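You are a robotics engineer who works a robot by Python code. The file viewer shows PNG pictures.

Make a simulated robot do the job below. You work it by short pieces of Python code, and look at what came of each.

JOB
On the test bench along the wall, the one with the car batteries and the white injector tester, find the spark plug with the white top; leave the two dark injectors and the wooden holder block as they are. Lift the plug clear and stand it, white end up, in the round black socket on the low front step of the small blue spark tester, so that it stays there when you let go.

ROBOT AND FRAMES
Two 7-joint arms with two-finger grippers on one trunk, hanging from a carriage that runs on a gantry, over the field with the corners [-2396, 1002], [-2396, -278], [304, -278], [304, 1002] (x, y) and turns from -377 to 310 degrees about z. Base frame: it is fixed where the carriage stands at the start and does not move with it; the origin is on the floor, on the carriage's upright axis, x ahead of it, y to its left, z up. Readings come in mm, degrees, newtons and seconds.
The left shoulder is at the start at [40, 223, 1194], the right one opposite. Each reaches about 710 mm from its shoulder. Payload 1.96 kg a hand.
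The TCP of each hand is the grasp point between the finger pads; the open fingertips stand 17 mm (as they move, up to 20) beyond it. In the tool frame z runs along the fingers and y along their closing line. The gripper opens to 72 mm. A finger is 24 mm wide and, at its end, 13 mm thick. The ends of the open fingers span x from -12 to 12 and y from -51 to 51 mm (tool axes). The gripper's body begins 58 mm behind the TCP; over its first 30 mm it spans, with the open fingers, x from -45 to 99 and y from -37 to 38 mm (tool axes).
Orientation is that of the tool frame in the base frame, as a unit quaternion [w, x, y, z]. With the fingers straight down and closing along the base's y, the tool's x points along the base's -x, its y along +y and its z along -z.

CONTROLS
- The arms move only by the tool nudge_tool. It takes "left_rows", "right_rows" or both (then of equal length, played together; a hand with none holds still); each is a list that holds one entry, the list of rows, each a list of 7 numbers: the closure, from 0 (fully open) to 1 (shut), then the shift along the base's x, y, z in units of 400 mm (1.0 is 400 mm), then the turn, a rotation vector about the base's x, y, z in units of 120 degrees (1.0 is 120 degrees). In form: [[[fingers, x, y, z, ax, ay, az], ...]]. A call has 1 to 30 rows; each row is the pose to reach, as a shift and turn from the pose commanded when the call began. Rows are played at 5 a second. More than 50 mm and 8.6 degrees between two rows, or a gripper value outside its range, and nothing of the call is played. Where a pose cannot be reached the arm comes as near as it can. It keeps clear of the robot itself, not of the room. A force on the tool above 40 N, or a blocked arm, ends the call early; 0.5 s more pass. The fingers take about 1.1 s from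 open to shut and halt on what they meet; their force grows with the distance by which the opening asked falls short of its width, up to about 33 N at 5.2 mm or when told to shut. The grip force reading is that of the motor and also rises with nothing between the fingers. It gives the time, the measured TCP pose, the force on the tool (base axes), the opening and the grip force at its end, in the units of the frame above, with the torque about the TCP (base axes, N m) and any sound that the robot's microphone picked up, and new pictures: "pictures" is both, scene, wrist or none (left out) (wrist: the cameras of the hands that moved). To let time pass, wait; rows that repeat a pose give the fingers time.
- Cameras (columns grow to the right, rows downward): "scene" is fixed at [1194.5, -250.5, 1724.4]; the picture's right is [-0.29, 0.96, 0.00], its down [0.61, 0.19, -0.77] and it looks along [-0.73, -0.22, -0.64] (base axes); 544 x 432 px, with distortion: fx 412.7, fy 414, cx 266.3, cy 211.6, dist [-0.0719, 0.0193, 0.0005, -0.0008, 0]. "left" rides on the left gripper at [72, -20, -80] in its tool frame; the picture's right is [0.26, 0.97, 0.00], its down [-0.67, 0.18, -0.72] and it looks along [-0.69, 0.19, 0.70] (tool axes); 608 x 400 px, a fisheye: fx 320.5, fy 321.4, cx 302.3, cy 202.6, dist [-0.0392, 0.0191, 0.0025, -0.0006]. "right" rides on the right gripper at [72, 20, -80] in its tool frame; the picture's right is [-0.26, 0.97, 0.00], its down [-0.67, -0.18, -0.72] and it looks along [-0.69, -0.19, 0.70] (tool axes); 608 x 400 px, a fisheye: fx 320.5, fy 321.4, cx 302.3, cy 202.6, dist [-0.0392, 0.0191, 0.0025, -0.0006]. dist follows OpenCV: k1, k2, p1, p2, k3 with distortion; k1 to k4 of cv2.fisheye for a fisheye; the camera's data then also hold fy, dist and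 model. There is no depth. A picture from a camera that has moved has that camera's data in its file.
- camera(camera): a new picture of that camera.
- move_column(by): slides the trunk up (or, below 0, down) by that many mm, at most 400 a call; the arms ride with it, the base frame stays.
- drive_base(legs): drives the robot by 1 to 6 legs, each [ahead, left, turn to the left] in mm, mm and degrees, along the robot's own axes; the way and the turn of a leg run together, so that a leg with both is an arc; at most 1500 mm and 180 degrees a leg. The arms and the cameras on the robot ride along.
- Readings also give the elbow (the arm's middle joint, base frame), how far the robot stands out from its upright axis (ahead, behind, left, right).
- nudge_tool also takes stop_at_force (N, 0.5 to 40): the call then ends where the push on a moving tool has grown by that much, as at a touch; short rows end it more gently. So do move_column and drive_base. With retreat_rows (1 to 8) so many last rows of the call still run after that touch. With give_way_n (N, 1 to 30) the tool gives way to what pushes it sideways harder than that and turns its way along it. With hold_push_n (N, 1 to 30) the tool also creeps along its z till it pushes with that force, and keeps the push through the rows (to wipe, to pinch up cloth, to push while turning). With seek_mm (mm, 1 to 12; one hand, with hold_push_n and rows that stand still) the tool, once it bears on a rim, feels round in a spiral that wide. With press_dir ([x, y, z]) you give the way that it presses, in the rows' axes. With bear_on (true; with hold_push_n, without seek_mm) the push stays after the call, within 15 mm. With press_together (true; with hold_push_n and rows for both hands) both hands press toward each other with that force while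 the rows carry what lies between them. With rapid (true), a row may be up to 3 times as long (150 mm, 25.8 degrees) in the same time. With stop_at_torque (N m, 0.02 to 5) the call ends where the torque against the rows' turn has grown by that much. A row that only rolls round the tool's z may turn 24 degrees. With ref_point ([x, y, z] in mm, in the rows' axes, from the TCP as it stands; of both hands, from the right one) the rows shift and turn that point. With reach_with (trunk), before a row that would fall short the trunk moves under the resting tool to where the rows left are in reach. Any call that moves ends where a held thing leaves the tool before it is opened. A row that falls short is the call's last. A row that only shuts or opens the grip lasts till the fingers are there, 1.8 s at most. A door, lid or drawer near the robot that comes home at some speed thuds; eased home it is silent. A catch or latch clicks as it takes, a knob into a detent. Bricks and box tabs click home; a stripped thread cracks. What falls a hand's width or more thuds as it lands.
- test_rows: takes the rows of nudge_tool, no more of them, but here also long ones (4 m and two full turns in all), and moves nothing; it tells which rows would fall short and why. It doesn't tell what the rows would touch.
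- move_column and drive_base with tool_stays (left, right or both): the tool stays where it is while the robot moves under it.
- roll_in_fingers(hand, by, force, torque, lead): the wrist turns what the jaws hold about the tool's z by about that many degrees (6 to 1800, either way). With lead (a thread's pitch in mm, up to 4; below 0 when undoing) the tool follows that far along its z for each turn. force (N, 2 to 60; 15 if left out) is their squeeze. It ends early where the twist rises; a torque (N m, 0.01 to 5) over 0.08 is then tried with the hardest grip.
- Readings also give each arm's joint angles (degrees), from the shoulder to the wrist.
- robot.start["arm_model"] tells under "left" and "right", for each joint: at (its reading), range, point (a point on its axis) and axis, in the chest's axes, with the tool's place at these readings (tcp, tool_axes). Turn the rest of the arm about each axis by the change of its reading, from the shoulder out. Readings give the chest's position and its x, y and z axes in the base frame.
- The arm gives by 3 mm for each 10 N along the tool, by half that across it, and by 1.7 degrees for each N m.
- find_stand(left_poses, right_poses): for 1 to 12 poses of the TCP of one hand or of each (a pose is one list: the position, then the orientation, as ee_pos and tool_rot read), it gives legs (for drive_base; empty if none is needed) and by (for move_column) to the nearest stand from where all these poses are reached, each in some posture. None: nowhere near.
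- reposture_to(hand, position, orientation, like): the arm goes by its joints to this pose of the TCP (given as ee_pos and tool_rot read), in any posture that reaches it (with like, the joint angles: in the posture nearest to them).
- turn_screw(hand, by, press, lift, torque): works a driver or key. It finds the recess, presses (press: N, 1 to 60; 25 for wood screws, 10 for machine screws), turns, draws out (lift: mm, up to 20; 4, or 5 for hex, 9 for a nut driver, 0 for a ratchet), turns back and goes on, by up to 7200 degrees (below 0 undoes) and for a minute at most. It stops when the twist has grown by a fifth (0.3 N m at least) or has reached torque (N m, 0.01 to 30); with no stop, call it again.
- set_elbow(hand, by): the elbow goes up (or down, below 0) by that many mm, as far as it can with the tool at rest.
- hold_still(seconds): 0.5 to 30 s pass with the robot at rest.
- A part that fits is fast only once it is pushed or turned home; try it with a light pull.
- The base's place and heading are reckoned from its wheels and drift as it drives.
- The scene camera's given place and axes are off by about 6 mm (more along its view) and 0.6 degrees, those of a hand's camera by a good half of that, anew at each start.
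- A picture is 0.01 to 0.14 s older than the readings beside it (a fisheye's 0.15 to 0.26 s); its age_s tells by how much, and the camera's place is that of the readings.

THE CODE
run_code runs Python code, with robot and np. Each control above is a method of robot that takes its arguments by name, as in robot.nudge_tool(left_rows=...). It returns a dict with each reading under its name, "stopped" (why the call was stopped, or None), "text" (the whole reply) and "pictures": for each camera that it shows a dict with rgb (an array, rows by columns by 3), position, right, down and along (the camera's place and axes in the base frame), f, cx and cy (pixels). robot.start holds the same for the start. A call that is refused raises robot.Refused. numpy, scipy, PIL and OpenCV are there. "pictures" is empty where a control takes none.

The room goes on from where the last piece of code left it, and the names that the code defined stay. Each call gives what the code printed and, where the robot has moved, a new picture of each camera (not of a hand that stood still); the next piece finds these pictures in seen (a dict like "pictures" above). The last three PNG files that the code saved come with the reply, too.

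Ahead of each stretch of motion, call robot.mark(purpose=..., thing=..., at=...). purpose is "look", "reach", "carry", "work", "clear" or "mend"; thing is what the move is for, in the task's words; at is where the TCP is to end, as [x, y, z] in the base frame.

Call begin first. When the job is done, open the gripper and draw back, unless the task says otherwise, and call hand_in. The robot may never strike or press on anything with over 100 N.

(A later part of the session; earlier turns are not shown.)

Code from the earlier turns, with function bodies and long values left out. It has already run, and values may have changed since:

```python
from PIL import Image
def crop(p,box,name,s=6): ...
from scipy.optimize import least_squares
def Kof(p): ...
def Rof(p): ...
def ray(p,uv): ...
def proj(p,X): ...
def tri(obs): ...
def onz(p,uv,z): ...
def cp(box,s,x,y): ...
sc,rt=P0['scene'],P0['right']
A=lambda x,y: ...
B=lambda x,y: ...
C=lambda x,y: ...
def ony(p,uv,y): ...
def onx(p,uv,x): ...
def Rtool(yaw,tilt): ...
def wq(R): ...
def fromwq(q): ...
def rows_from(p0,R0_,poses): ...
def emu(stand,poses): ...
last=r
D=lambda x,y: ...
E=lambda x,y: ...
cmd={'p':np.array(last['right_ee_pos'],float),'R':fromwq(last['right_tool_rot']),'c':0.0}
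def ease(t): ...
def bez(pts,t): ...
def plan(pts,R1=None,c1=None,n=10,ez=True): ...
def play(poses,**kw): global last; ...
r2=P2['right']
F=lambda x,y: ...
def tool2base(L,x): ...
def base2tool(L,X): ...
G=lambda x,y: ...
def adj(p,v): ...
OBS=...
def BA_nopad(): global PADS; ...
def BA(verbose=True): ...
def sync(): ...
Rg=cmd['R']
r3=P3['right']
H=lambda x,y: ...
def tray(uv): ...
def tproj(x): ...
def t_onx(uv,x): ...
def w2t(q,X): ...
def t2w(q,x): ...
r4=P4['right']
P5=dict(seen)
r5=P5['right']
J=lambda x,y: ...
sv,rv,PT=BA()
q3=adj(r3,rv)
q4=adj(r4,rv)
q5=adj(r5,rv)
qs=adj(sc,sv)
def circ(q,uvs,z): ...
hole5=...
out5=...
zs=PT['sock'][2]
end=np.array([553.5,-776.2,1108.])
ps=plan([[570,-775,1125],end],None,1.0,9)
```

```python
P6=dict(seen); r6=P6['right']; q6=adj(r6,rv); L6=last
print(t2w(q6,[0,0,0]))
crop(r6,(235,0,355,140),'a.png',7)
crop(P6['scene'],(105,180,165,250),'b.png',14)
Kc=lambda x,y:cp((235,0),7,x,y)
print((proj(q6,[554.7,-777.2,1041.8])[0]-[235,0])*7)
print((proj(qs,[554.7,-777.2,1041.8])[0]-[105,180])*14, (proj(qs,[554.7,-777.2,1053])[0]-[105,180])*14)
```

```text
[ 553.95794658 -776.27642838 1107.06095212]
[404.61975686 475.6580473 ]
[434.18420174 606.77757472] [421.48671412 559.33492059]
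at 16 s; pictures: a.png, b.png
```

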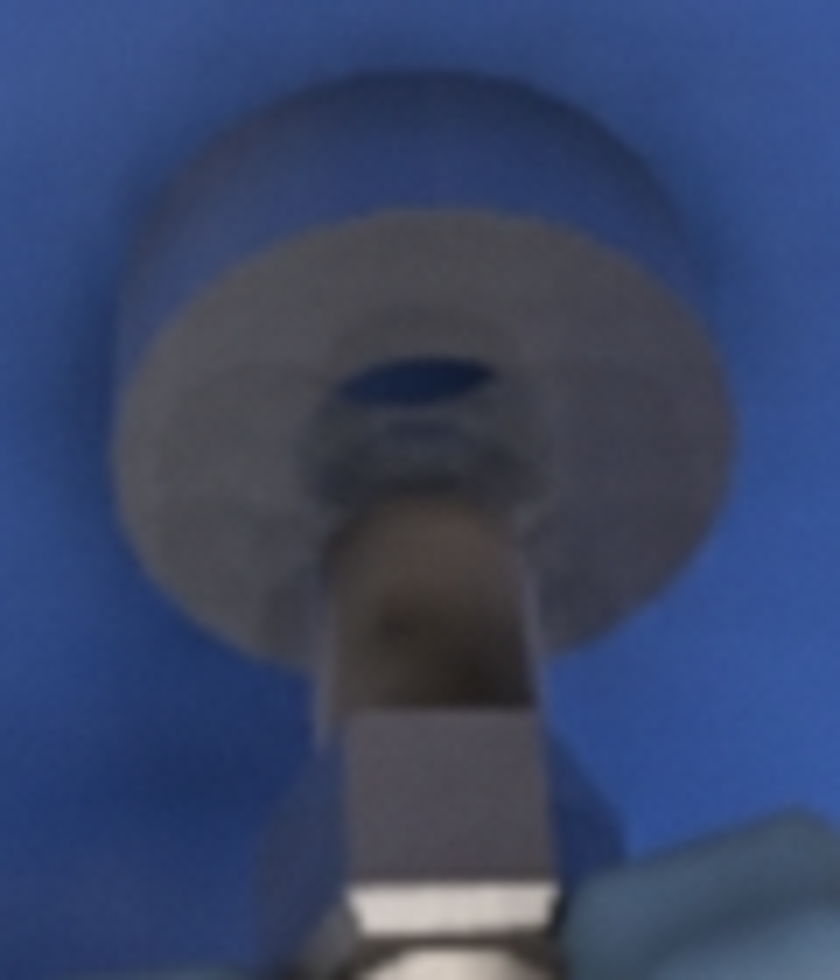

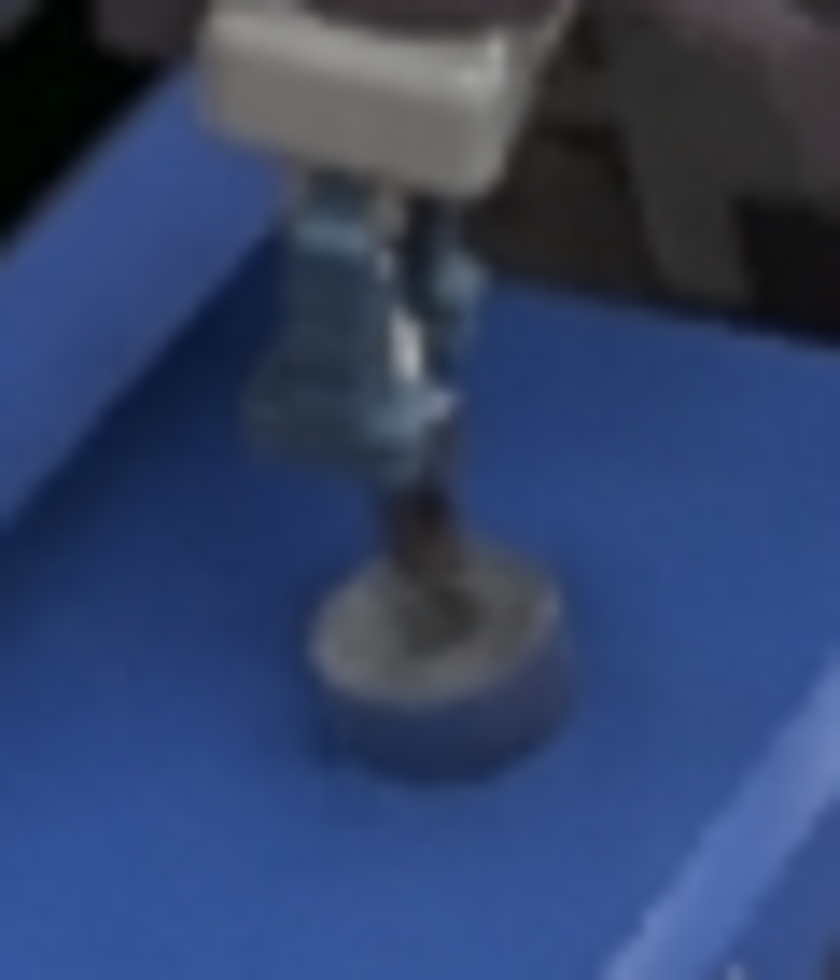

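```python
out6=[Kc(*a) for a in [(112,465),(170,322),(290,235),(430,207),(580,230),(690,318),(737,435),(700,545),(600,635),(200,625),(135,550)]]
for z in (1036,1038,1040,1042): print(z,circ(q5,out5,z),circ(q6,out6,z))
OBS['sock']=OBS['sock'][:3]+[('r',r6,tuple(proj(q6,[*circ(q6,out6,1040)[0][:2],1040])[0]),.5)]
OBS['disp1']=[('r',r5,(32.7,276.5),1.),('r',r6,(136.5,297),1.)]
del OBS['disp1']
sv2,rv2,PT2=BA()
for rvv in (rv,rv2):
    a2,a4,a6=adj(r2,rvv),adj(r4,rvv),adj(r6,rvv)
    PTT=PT if rvv is rv else PT2
    e=ony(a4,H(425,44),PTT['ring1'][1]+7)-[0,7,0]
    e6=a6['position']+Rof(a6)@Rof(a4).T@(e-a4['position']); print('plug end now',e6.round(1),'sock',PTT['sock'].round(1))
```

```text
1036 (array([ 549.2, -781.9,   21.9]), np.float64(0.58)) (array([ 556.2, -780.5,   22. ]), np.float64(0.24))
1038 (array([ 551.1, -780.3,   21.6]), np.float64(0.57)) (array([ 556.1, -779. ,   21.6]), np.float64(0.24))
1040 (array([ 553. , -778.6,   21.3]), np.float64(0.57)) (array([ 556. , -777.4,   21.3]), np.float64(0.24))
1042 (array([ 554.9, -777. ,   21. ]), np.float64(0.56)) (array([ 555.9, -775.9,   20.9]), np.float64(0.23))
cost 15.255310317056235 105 53
s [ 1.13  1.76  1.06 -0.15  0.26  0.15] 
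r [ 1.57 -0.18 -1.34 -0.12 -0.1   0.3 ] 
l [ 0.89 -0.23  2.62 -0.13  0.47  0.12] 
dr [-5.4  3.8] [  7.4  -7.4 -22.3 -22.8  22.7  28.9]
cam in tool [ 71.3  19.7 -81.1]
top [ 756.1 -753.1  989. ] [0.3 1.2 1.8] [[0.1, 0.1], [0.4, -0.2], [0.7, 0.6], [-0.7, -0.3]]
ring1 [ 756.3 -753.3  921.5] [0.5 1.5 2.3] [[-0.3, -0.1], [0.1, -0.2], [0.2, -0.2], [0.9, -1.0], [-0.0, 0.8]]
ring2 [ 755.9 -703.3  922.6] [0.8 1.4 2.4] [[-0.1, -0.1], [-0.0, -0.1], [0.2, 0.2]]
g1 [ 756.1 -652.7  977.9] [0.8 1.2 2.1] [[-0.3, 0.1], [0.2, -0.1], [0.1, -0.2], [-0.2, 0.5]]
g2 [ 755.9 -602.9  978.1] [0.9 1.2 2.2] [[0.1, 0.1], [-0.1, 0.1], [0.1, -0.3], [0.2, 0.9]]
sock [ 555.9 -776.  1042.6] [0.3 0.9 1.7] [[0.1, -0.5], [-0.5, 0.7], [0.1, -0.6], [-0.0, 0.2]]
hc1 [ 731.3 -577.4  903.5] [1.1 1.4 2.8] [[0.3, -0.3], [-0.4, -0.1], [-0.1, 0.8], [0.5, -0.9]]
lab_top [ 673.6 -707.1 1004.1] [0.7 1.  1.9] [[0.3, 0.8], [-0.1, 0.1], [-0.1, -0.1], [-0.3, 0.1]]
lever [ 558.4 -818.2 1263.4] [1.8 2.3 2.1] [[0.1, 0.4], [-0.5, 0.5]]
plug end now [ 555.5 -777.4 1052.5] sock [ 554.9 -776.9 1041.8]
plug end now [ 555.6 -777.7 1052.9] sock [ 555.9 -776.  1042.6]
at 16 s; pictures: none, as the robot has not moved
```

```python
print('socket base',ony(adj(r6,rv2),Kc(420,68),-776+21))
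p=cmd['p'].copy(); dxy=np.array([0.3,1.5,0])
dz=[2,6,11,16,20,23.5,26,28,29.5,31,32,33,34,35,36,37,38]
robot.mark(purpose="carry",thing="spark plug with the white top",at=(p+dxy+[0,0,-33]).round(1).tolist())
ps=[(1.0,p+dxy*min(1,(i+1)/2)+[0,0,-z],cmd['R']) for i,z in enumerate(dz)]
r=play(ps,stop_at_force=3.5)
```

```text
socket base [ 557.1 -755.  1023.2]
stopped: stopped in row 5 (right hand): the force on the tool changed by as much as was asked; the commanded pose now lies on the row's line, as far along as the tool got
clock: 17.7
right_ee_pos: [552.1, -775.0, 1095.5]
right_tool_rot: [0.117, 0.603, 0.784, -0.089]
right_force: [-0.1, 0.1, -0.2]
right_wrist_torque: [0.0, 0.03, 0.01]
right_width: 12.0
right_gripper_force: 33.3
right_joint angles: [157.1, 3.7, -59.0, 118.4, -13.6, -29.2, 28.8]
right_elbow: [450.3, -527.2, 1428.4]
right joints allow a turn about the tool's z of: [150.0, -210.0]
robot x, y, heading: [297.6, -261.3, 0.1]
chest position: [297.8, -263.3, 1194.3]
stopped in row 5 (right hand): the force on the tool changed by as much as was asked; the commanded pose now lies on the row's line, as far along as the tool got
at 18 s; pictures: scene, right
```

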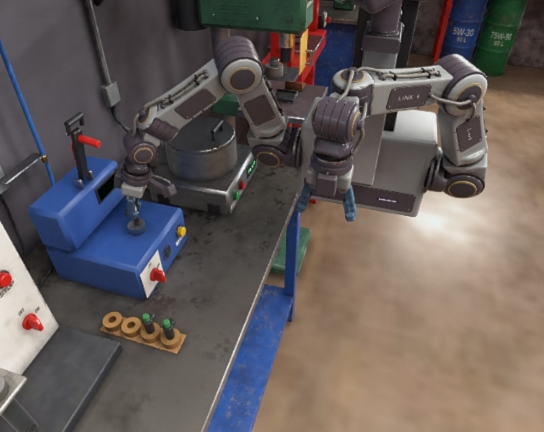

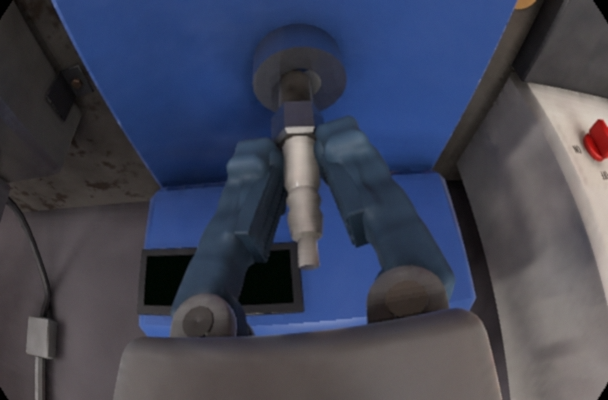

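```python
P7=dict(seen); r7=P7['right']; L7=last
rv=rv2; sv=sv2; q2=adj(r2,rv);q3=adj(r3,rv);q4=adj(r4,rv);q5=adj(r5,rv);q6=adj(r6,rv);q7=adj(r7,rv); qs=adj(sc,sv)
print(t2w(q6,[0,0,0]),t2w(q7,[0,0,0]))
def cropg(p,box,name,s,g=0.6):
    a=p['rgb'][box[1]:box[3],box[0]:box[2]].astype(float); a=(a-a.min())/(np.percentile(a,97)-a.min()); a=np.clip(a,0,1)**g
    im=Image.fromarray((a*255).astype('uint8')); im.resize((im.width*s,im.height*s),Image.BICUBIC).save(name)
cropg(r7,(240,15,360,140),'a.png',8,0.8)
crop(P7['scene'],(105,180,165,250),'b.png',14)
crop(r7,(190,60,430,290),'c.png',4)
```

```text
[ 553.9579866  -776.27643266 1107.06095474] [ 553.28142796 -775.79306968 1096.43612662]
at 18 s; pictures: a.png, b.png, c.png
```

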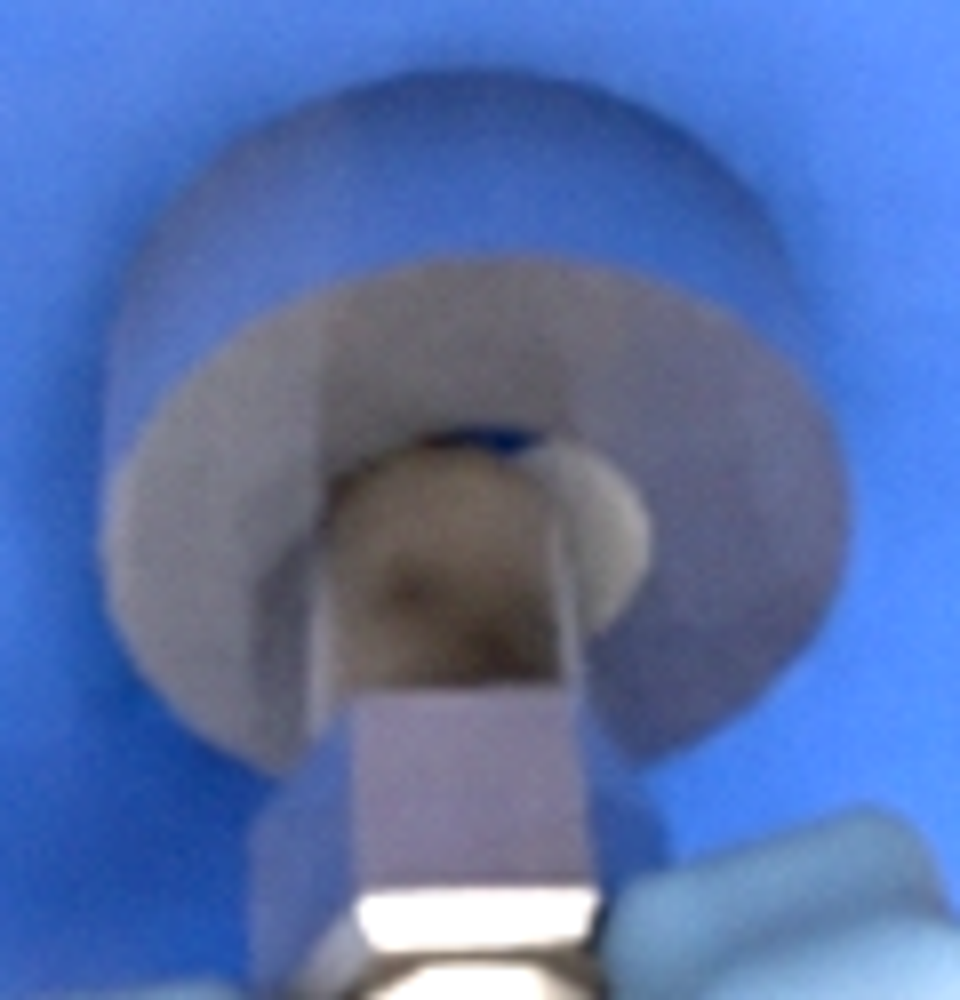

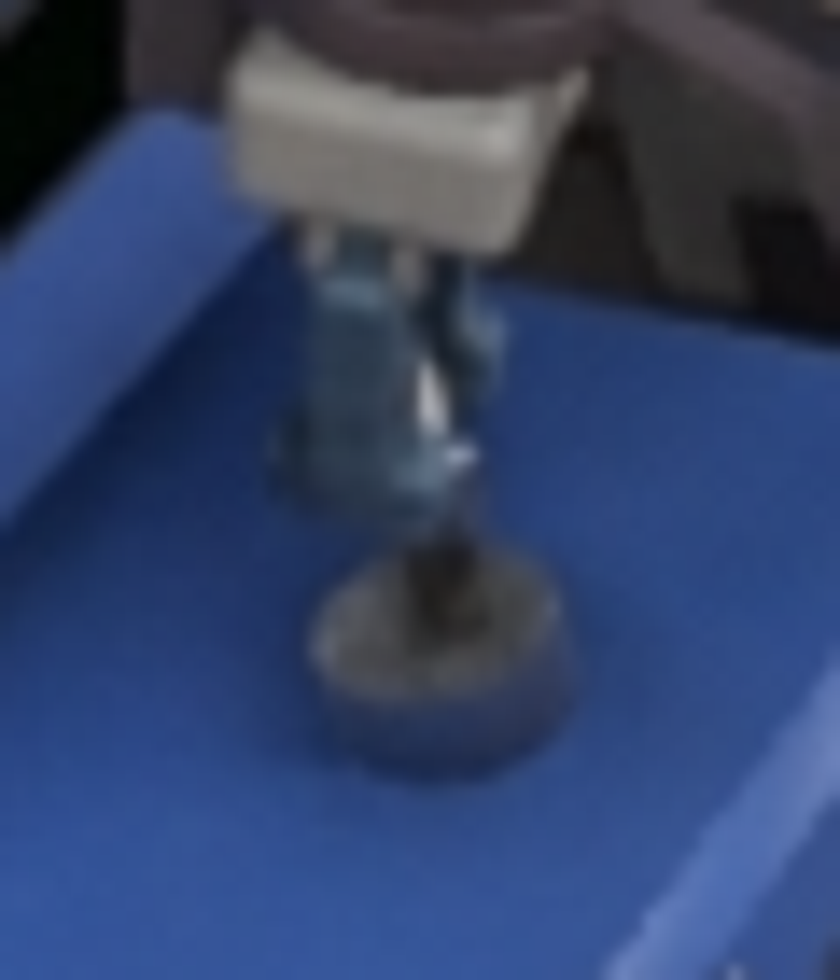

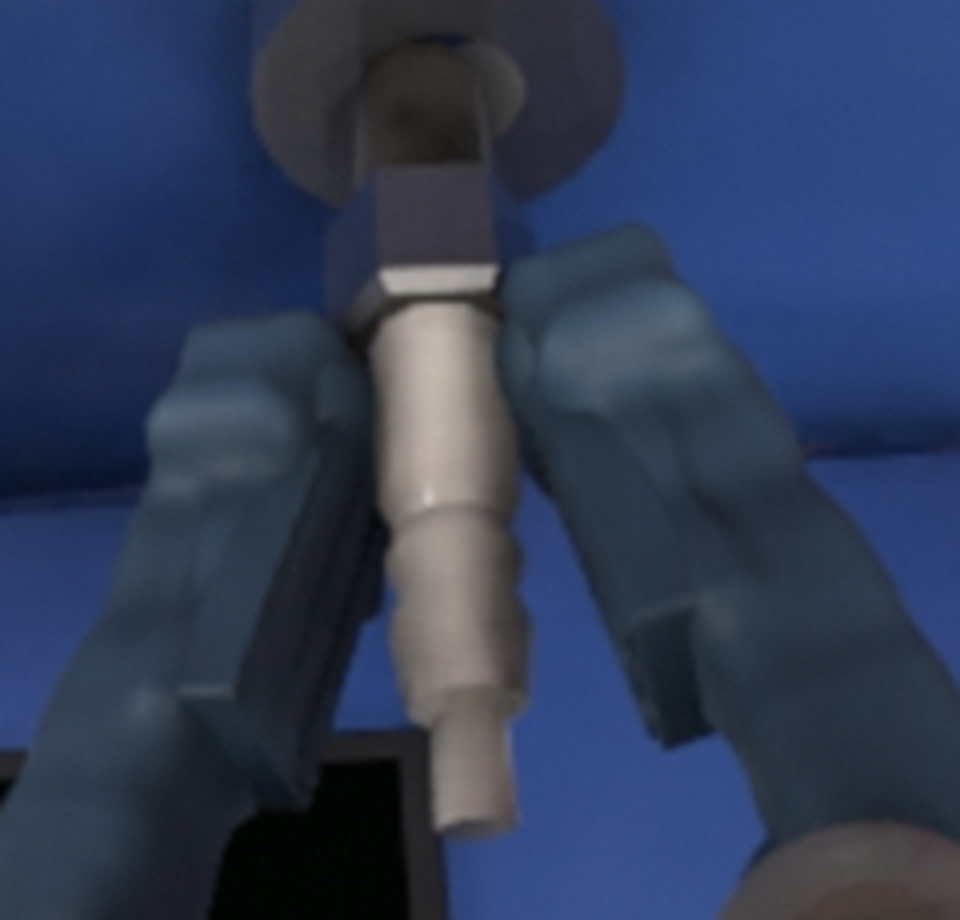

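```python
M=lambda x,y:cp((240,15),8,x,y)
out7=[M(*a) for a in [(104,545),(150,420),(320,292),(490,254),(680,288),(810,390),(853,505),(810,640),(690,740),(200,728),(125,635)]]
for z in (1041,1042.6): print(circ(q7,out7,z), circ(q7,[M(325,520),M(365,465),M(435,442),M(510,458),M(556,520)],z))
cmd['p']=t2w(q7,[0,0,0]); cmd['R']=Rg
p=cmd['p'].copy(); dxy=np.array([2.3,-0.3,0])
dz=[-0.5,-0.5,1,3.5,6.5,9.5,12,14,15.5,17,18,19,20,21,22,23,24]
robot.mark(purpose="carry",thing="spark plug with the white top",at=(p+dxy+[0,0,-19]).round(1).tolist())
ps=[(1.0,p+dxy*min(1,(i+1)/1.5)+[0,0,-z],cmd['R']) for i,z in enumerate(dz)]
r=play(ps,stop_at_force=3.5)
```

```text
(array([ 556.6, -779.1,   21.2]), np.float64(0.37)) (array([ 554.3, -777.2,    6.6]), np.float64(0.06))
(array([ 556.5, -777.7,   20.9]), np.float64(0.37)) (array([ 554.2, -775.8,    6.5]), np.float64(0.06))
stopped: stopped in row 5 (right hand): the force on the tool changed by as much as was asked; the commanded pose now lies on the row's line, as far along as the tool got
clock: 19.2
right_ee_pos: [554.2, -775.4, 1096.5]
right_tool_rot: [0.117, 0.603, 0.784, -0.09]
right_force: [-0.1, -0.4, -0.3]
right_wrist_torque: [0.02, 0.02, 0.0]
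right_width: 12.0
right_gripper_force: 32.6
right_joint angles: [156.9, 3.9, -58.7, 118.0, -13.5, -29.2, 29.0]
right_elbow: [453.0, -528.8, 1424.9]
right joints allow a turn about the tool's z of: [150.0, -210.0]
robot x, y, heading: [297.6, -261.3, 0.1]
chest position: [297.8, -263.3, 1194.4]
stopped in row 5 (right hand): the force on the tool changed by as much as was asked; the commanded pose now lies on the row's line, as far along as the tool got
at 19 s; pictures: scene
```

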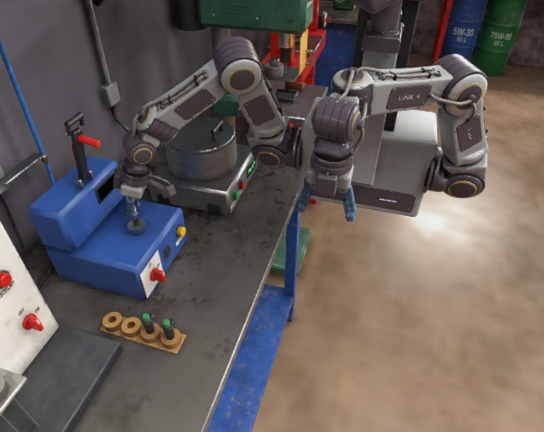

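```python
r8=robot.camera(camera='right')['pictures']['right']; q8=adj(r8,rv); L8=last
print(t2w(q8,[0,0,0]))
cropg(r8,(240,15,360,140),'a.png',8,0.8)
cropg(r8,(270,55,330,105),'b.png',16,0.7)
crop(seen['scene'],(115,200,155,245),'c.png',20)
```

```text
[ 555.09187134 -775.15631159 1095.21922458]
at 19 s; pictures: a.png, b.png, c.png
```

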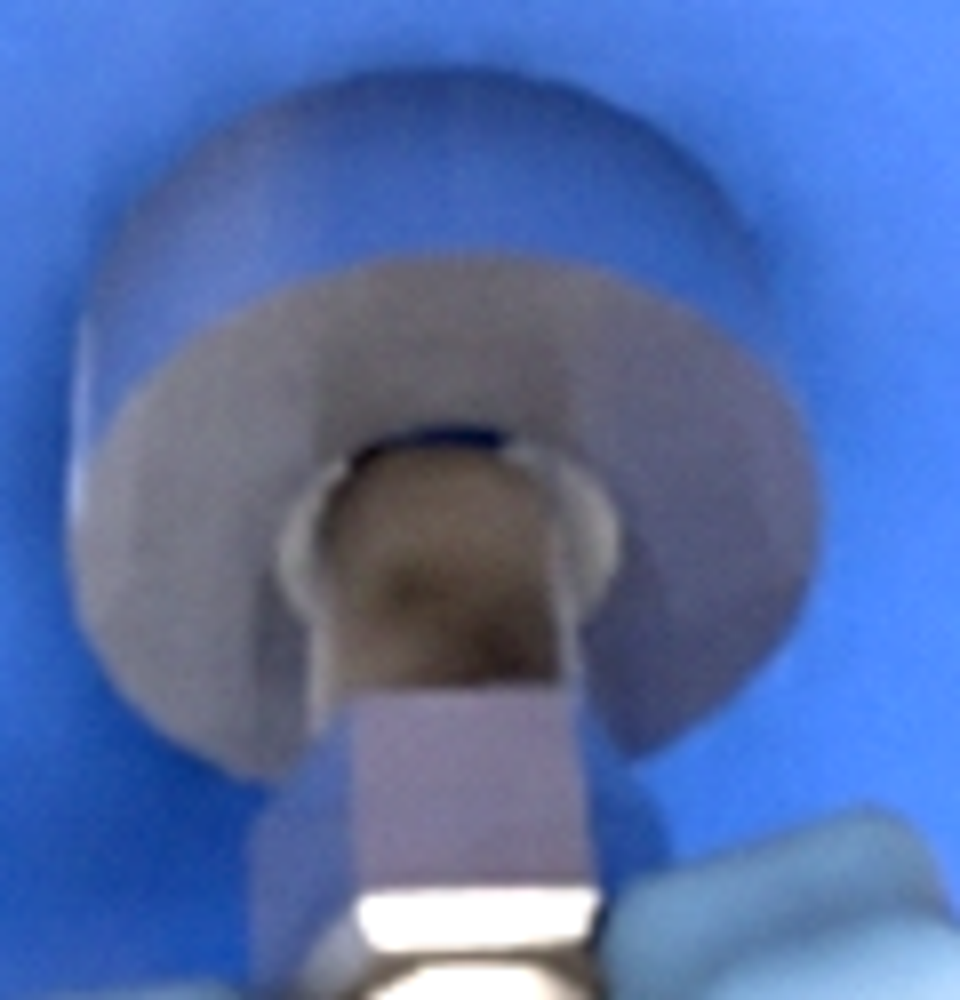

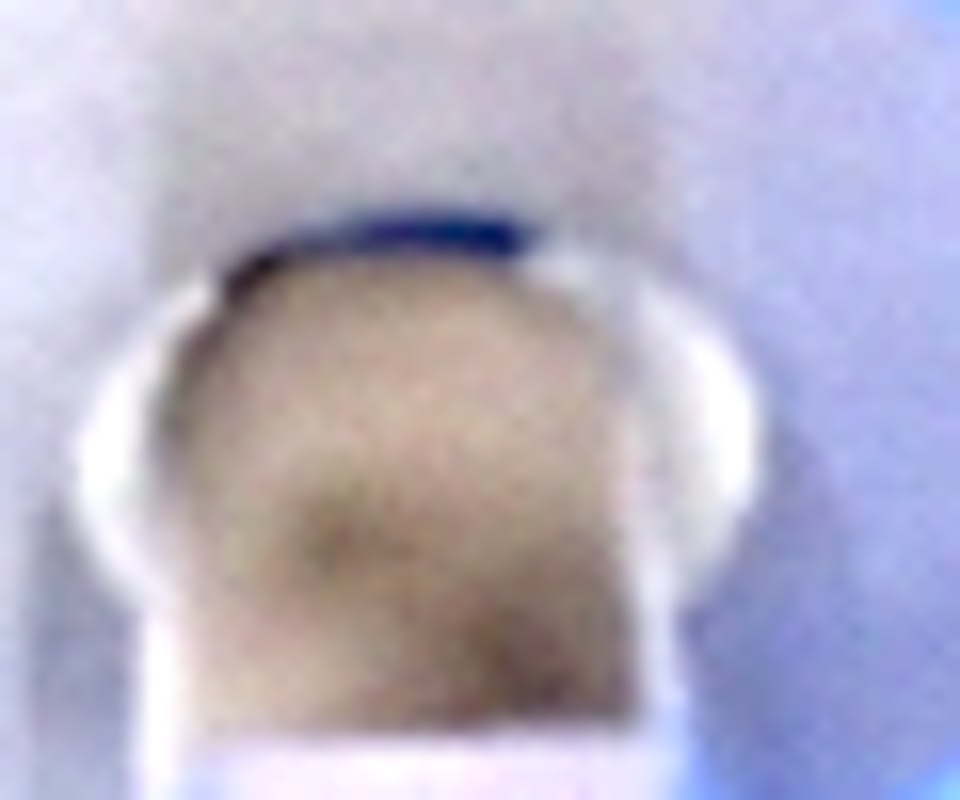

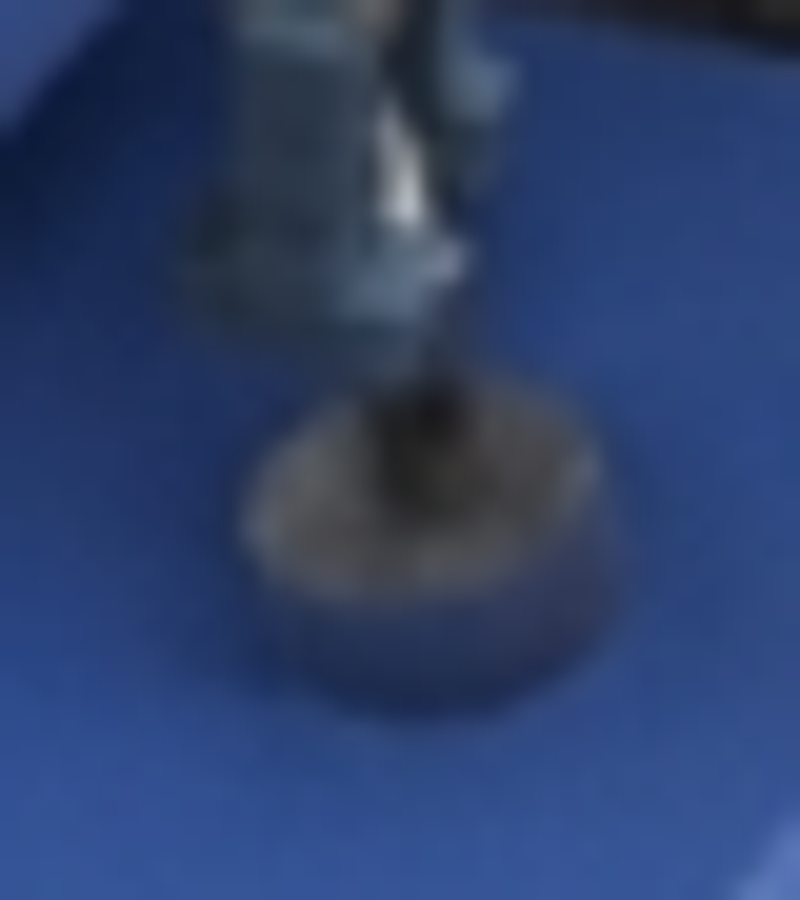

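```python
N=lambda x,y:cp((270,55),16,x,y)
hole8=[N(*a) for a in [(72,465),(120,350),(215,275),(320,222),(430,208),(540,222),(650,272),(740,360),(765,430),(735,550),(690,605),(130,600)]]
out8=[M(*a) for a in [(68,545),(120,415),(290,285),(455,251),(650,288),(775,385),(822,510),(780,640),(660,740),(170,735),(92,640)]]
pl8=[N(*a) for a in [(150,430),(190,345),(290,272),(400,253),(510,270),(600,335),(640,410)]]
print(circ(q8,hole8,1042.6),circ(q8,out8,1042.6))
for h in (0,1,2): print(h,circ(q8,pl8,1042.6+h))
e=ony(q4,H(425,44),PT2['ring1'][1]+7)-[0,7,0]
print('plug end by grasp geometry',(q8['position']+Rof(q8)@Rof(q4).T@(e-q4['position'])).round(1))
# hex width as a range gauge
print(ony(q3,H(371,160),PT2['ring1'][1]+8),ony(q3,H(487,155),PT2['ring1'][1]+8))
```

```text
(array([ 556.5, -776.1,    9.5]), np.float64(0.2)) (array([ 556.3, -775.9,   20.8]), np.float64(0.42))
0 (array([ 555.8, -774.9,    6.8]), np.float64(0.11))
1 (array([ 555.7, -774. ,    6.7]), np.float64(0.11))
2 (array([ 555.7, -773.1,    6.6]), np.float64(0.11))
plug end by grasp geometry [ 556.8 -776.5 1041.1]
[ 751.  -745.3  925.8] [ 762.3 -745.3  926.1]
at 19 s; pictures: none, as the robot has not moved
```

```python
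cmd['p']=t2w(q8,[0,0,0]); cmd['R']=Rg
p=cmd['p'].copy(); dxy=np.array([0.7,-2.1,0])
dz=[-0.5,0,1.5,3.5,6,8.5,11,13,15,16.5,18,19,20,21,22,23,24]
robot.mark(purpose="carry",thing="spark plug with the white top",at=(p+dxy+[0,0,-19]).round(1).tolist())
ps=[(1.0,p+dxy+[0,0,-z],cmd['R']) for i,z in enumerate(dz)]
r=play(ps,stop_at_force=4,pictures='both')
```

```text
stopped: stopped in row 17 (right hand): the force on the tool changed by as much as was asked; the commanded pose now lies on the row's line, as far along as the tool got
clock: 23.0
right_ee_pos: [554.7, -777.3, 1077.4]
right_tool_rot: [0.117, 0.603, 0.784, -0.09]
right_force: [0.1, 0.4, 0.1]
right_wrist_torque: [0.01, -0.03, 0.01]
right_width: 12.0
right_gripper_force: 32.5
right_joint angles: [154.7, 6.0, -57.5, 118.5, -13.1, -25.5, 29.4]
right_elbow: [462.0, -532.6, 1417.2]
right joints allow a turn about the tool's z of: [150.0, -210.0]
robot x, y, heading: [297.6, -261.3, 0.1]
chest position: [297.8, -263.3, 1194.3]
stopped in row 17 (right hand): the force on the tool changed by as much as was asked; the commanded pose now lies on the row's line, as far along as the tool got
at 23 s; pictures: scene, right
```

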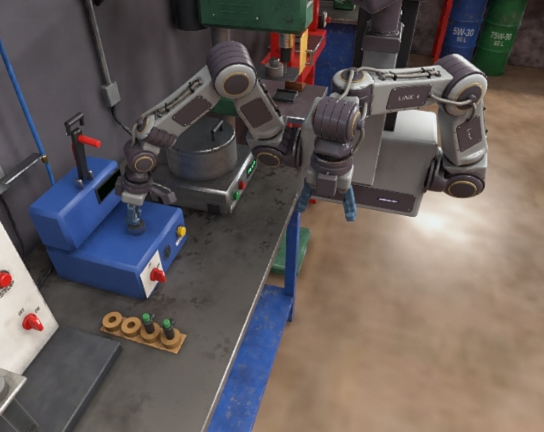

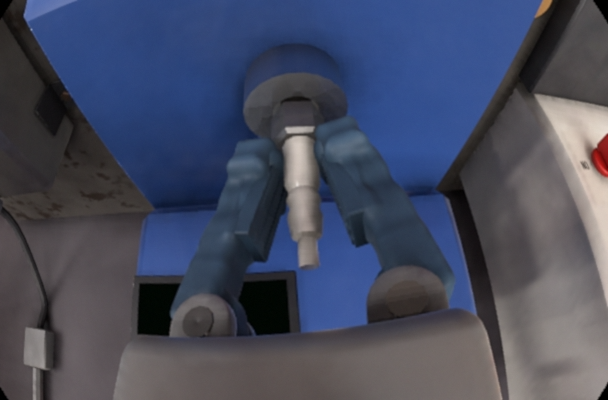

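```python
r9=last['pictures']['right']; q9=adj(r9,rv); print(t2w(q9,[0,0,0]))
print('plug end',(q9['position']+Rof(q9)@Rof(q4).T@(e-q4['position'])).round(1))
cropg(r9,(190,30,430,290),'a.png',4,0.8)
```

```text
[ 556.953601   -775.51496553 1076.62397254]
plug end [ 558.6 -777.  1022.5]
at 23 s; pictures: a.png
```

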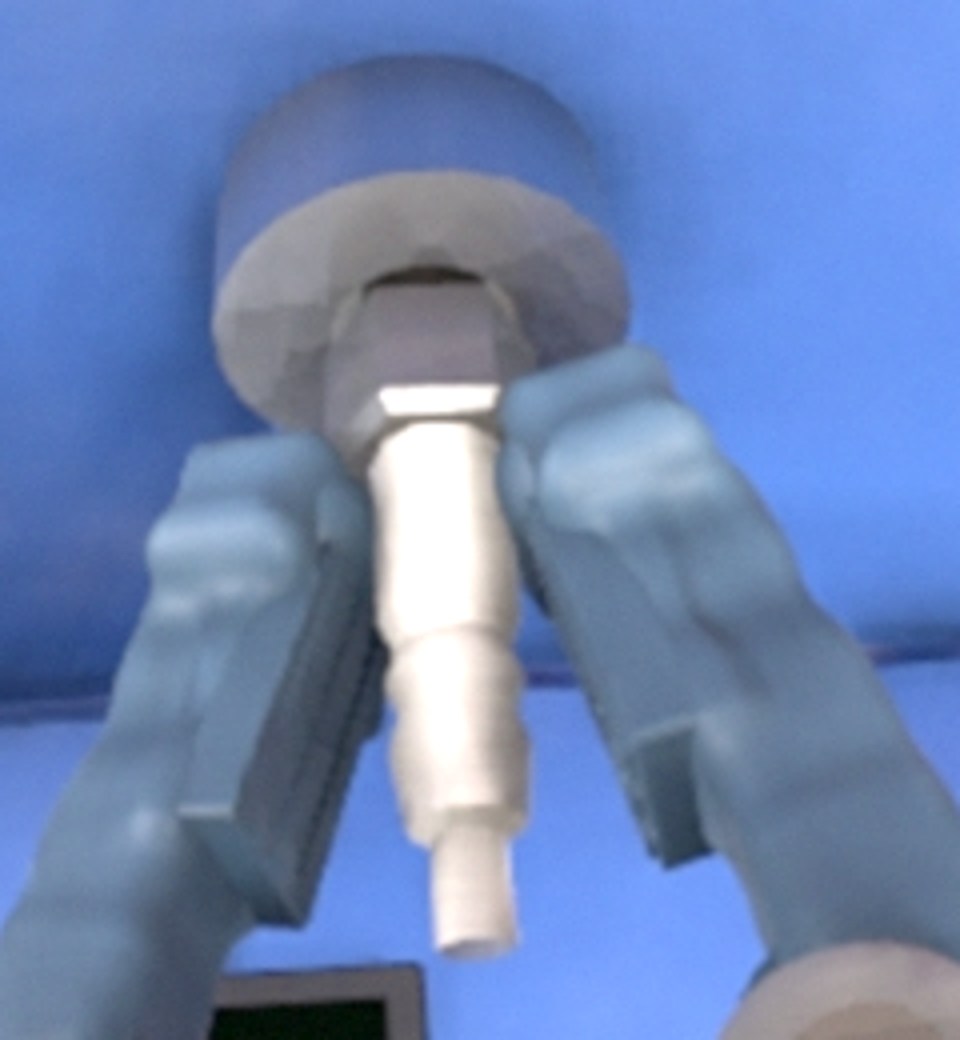

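```python
cmd['p']=t2w(q9,[0,0,0]); cmd['R']=Rg
p=cmd['p'].copy(); end=np.array([570,-700,1195.])
ps=[(c,p,Rg) for c in (0.86,0.76,0.62,0.48)]
ax=-Rg.apply([0,0,1])
for i in range(1,10):
    t=ease(i/9); ps.append((max(0,0.48-0.12*i),bez([p,p+ax*85,end],t),Rg))
print(robot.test_rows(right_rows=[rows_from(cmd['p'],cmd['R'],ps)])['text'])
robot.mark(purpose="clear",thing="spark plug with the white top",at=end.tolist())
r=play(ps)
```

```text
every row is in reach
stopped: None
clock: 26.3
right_ee_pos: [567.3, -702.4, 1194.8]
right_tool_rot: [0.117, 0.603, 0.784, -0.09]
right_force: [-0.8, 0.2, 0.3]
right_wrist_torque: [0.01, -0.03, 0.02]
right_width: 71.7
right_gripper_force: 0.1
right_joint angles: [165.4, -16.6, -58.5, 118.2, -23.4, -48.9, 41.0]
right_elbow: [415.2, -430.8, 1438.5]
right joints allow a turn about the tool's z of: [130.0, -30.0]
robot x, y, heading: [297.6, -261.3, 0.1]
chest position: [297.8, -263.3, 1194.8]
at 26 s; pictures: scene, right
```

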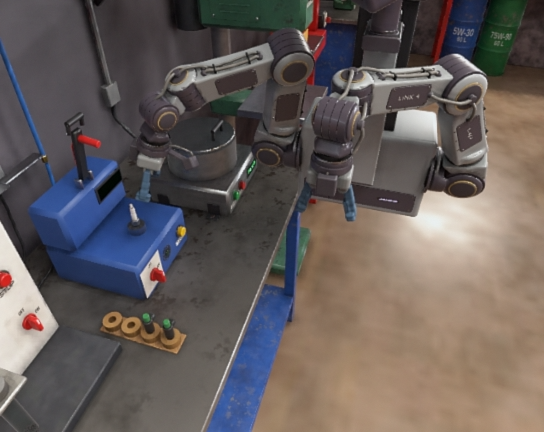

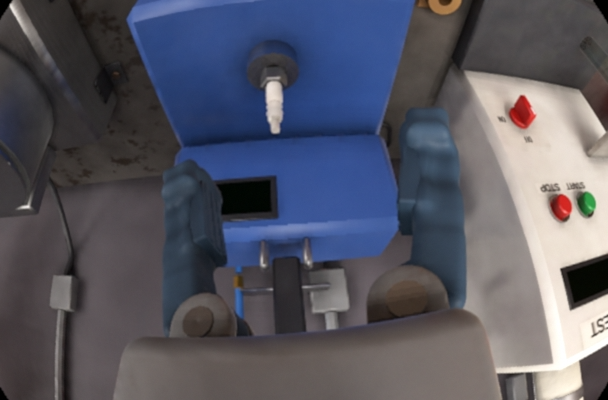

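```python
rA=seen['right']; qA=adj(rA,rv); sA=seen['scene']
for z in (1042.6,1107): print(z,proj(qA,[556.3,-776,z]).round(1),proj(qs,[556.3,-776,z]).round(1))
print(tri([(qA,(275.3,130.5)),(qs,(131.3,206))]))
crop(rA,(225,30,325,145),'a.png',7)
im=np.hstack([sc['rgb'][100:370,20:220],sA['rgb'][100:370,20:220]]); Image.fromarray(im).resize((1200,810),Image.BICUBIC).save('b.png')
```

```text
1042.6 [[270.4  73.3]] [[136.1 223.6]]
1107 [[271.8 131.7]] [[130.7 203.4]]
(array([ 559.2, -774.9, 1104.1]), [2.4, 2.4])
at 26 s; pictures: a.png, b.png
```

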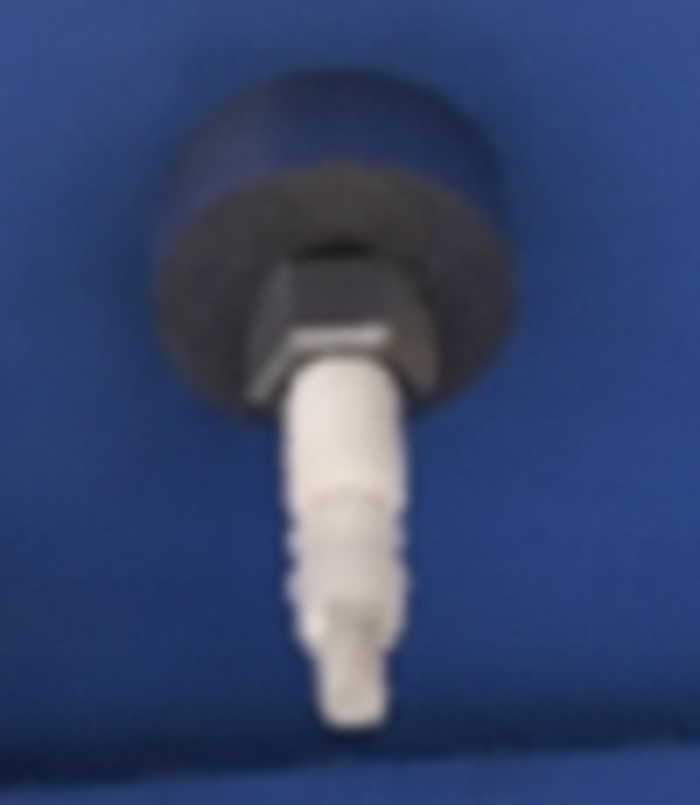

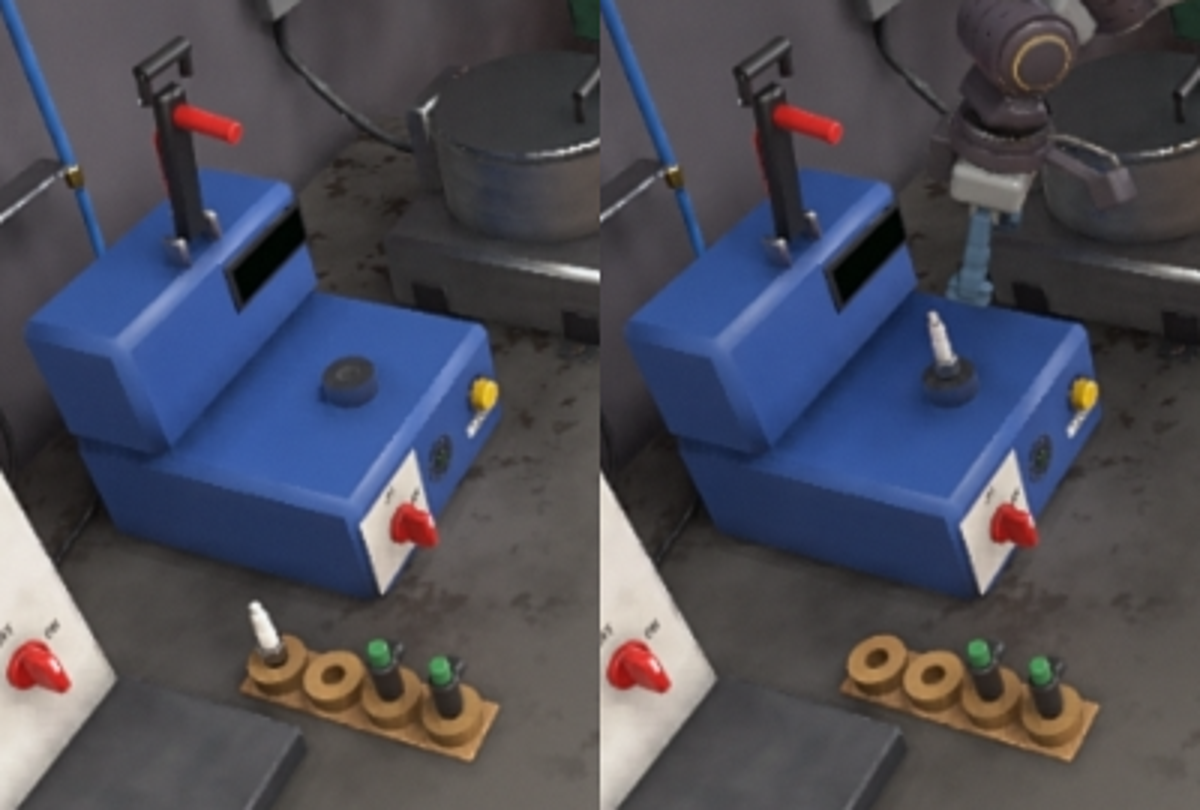

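Request:
hand_in()

```text
Handed in.
```

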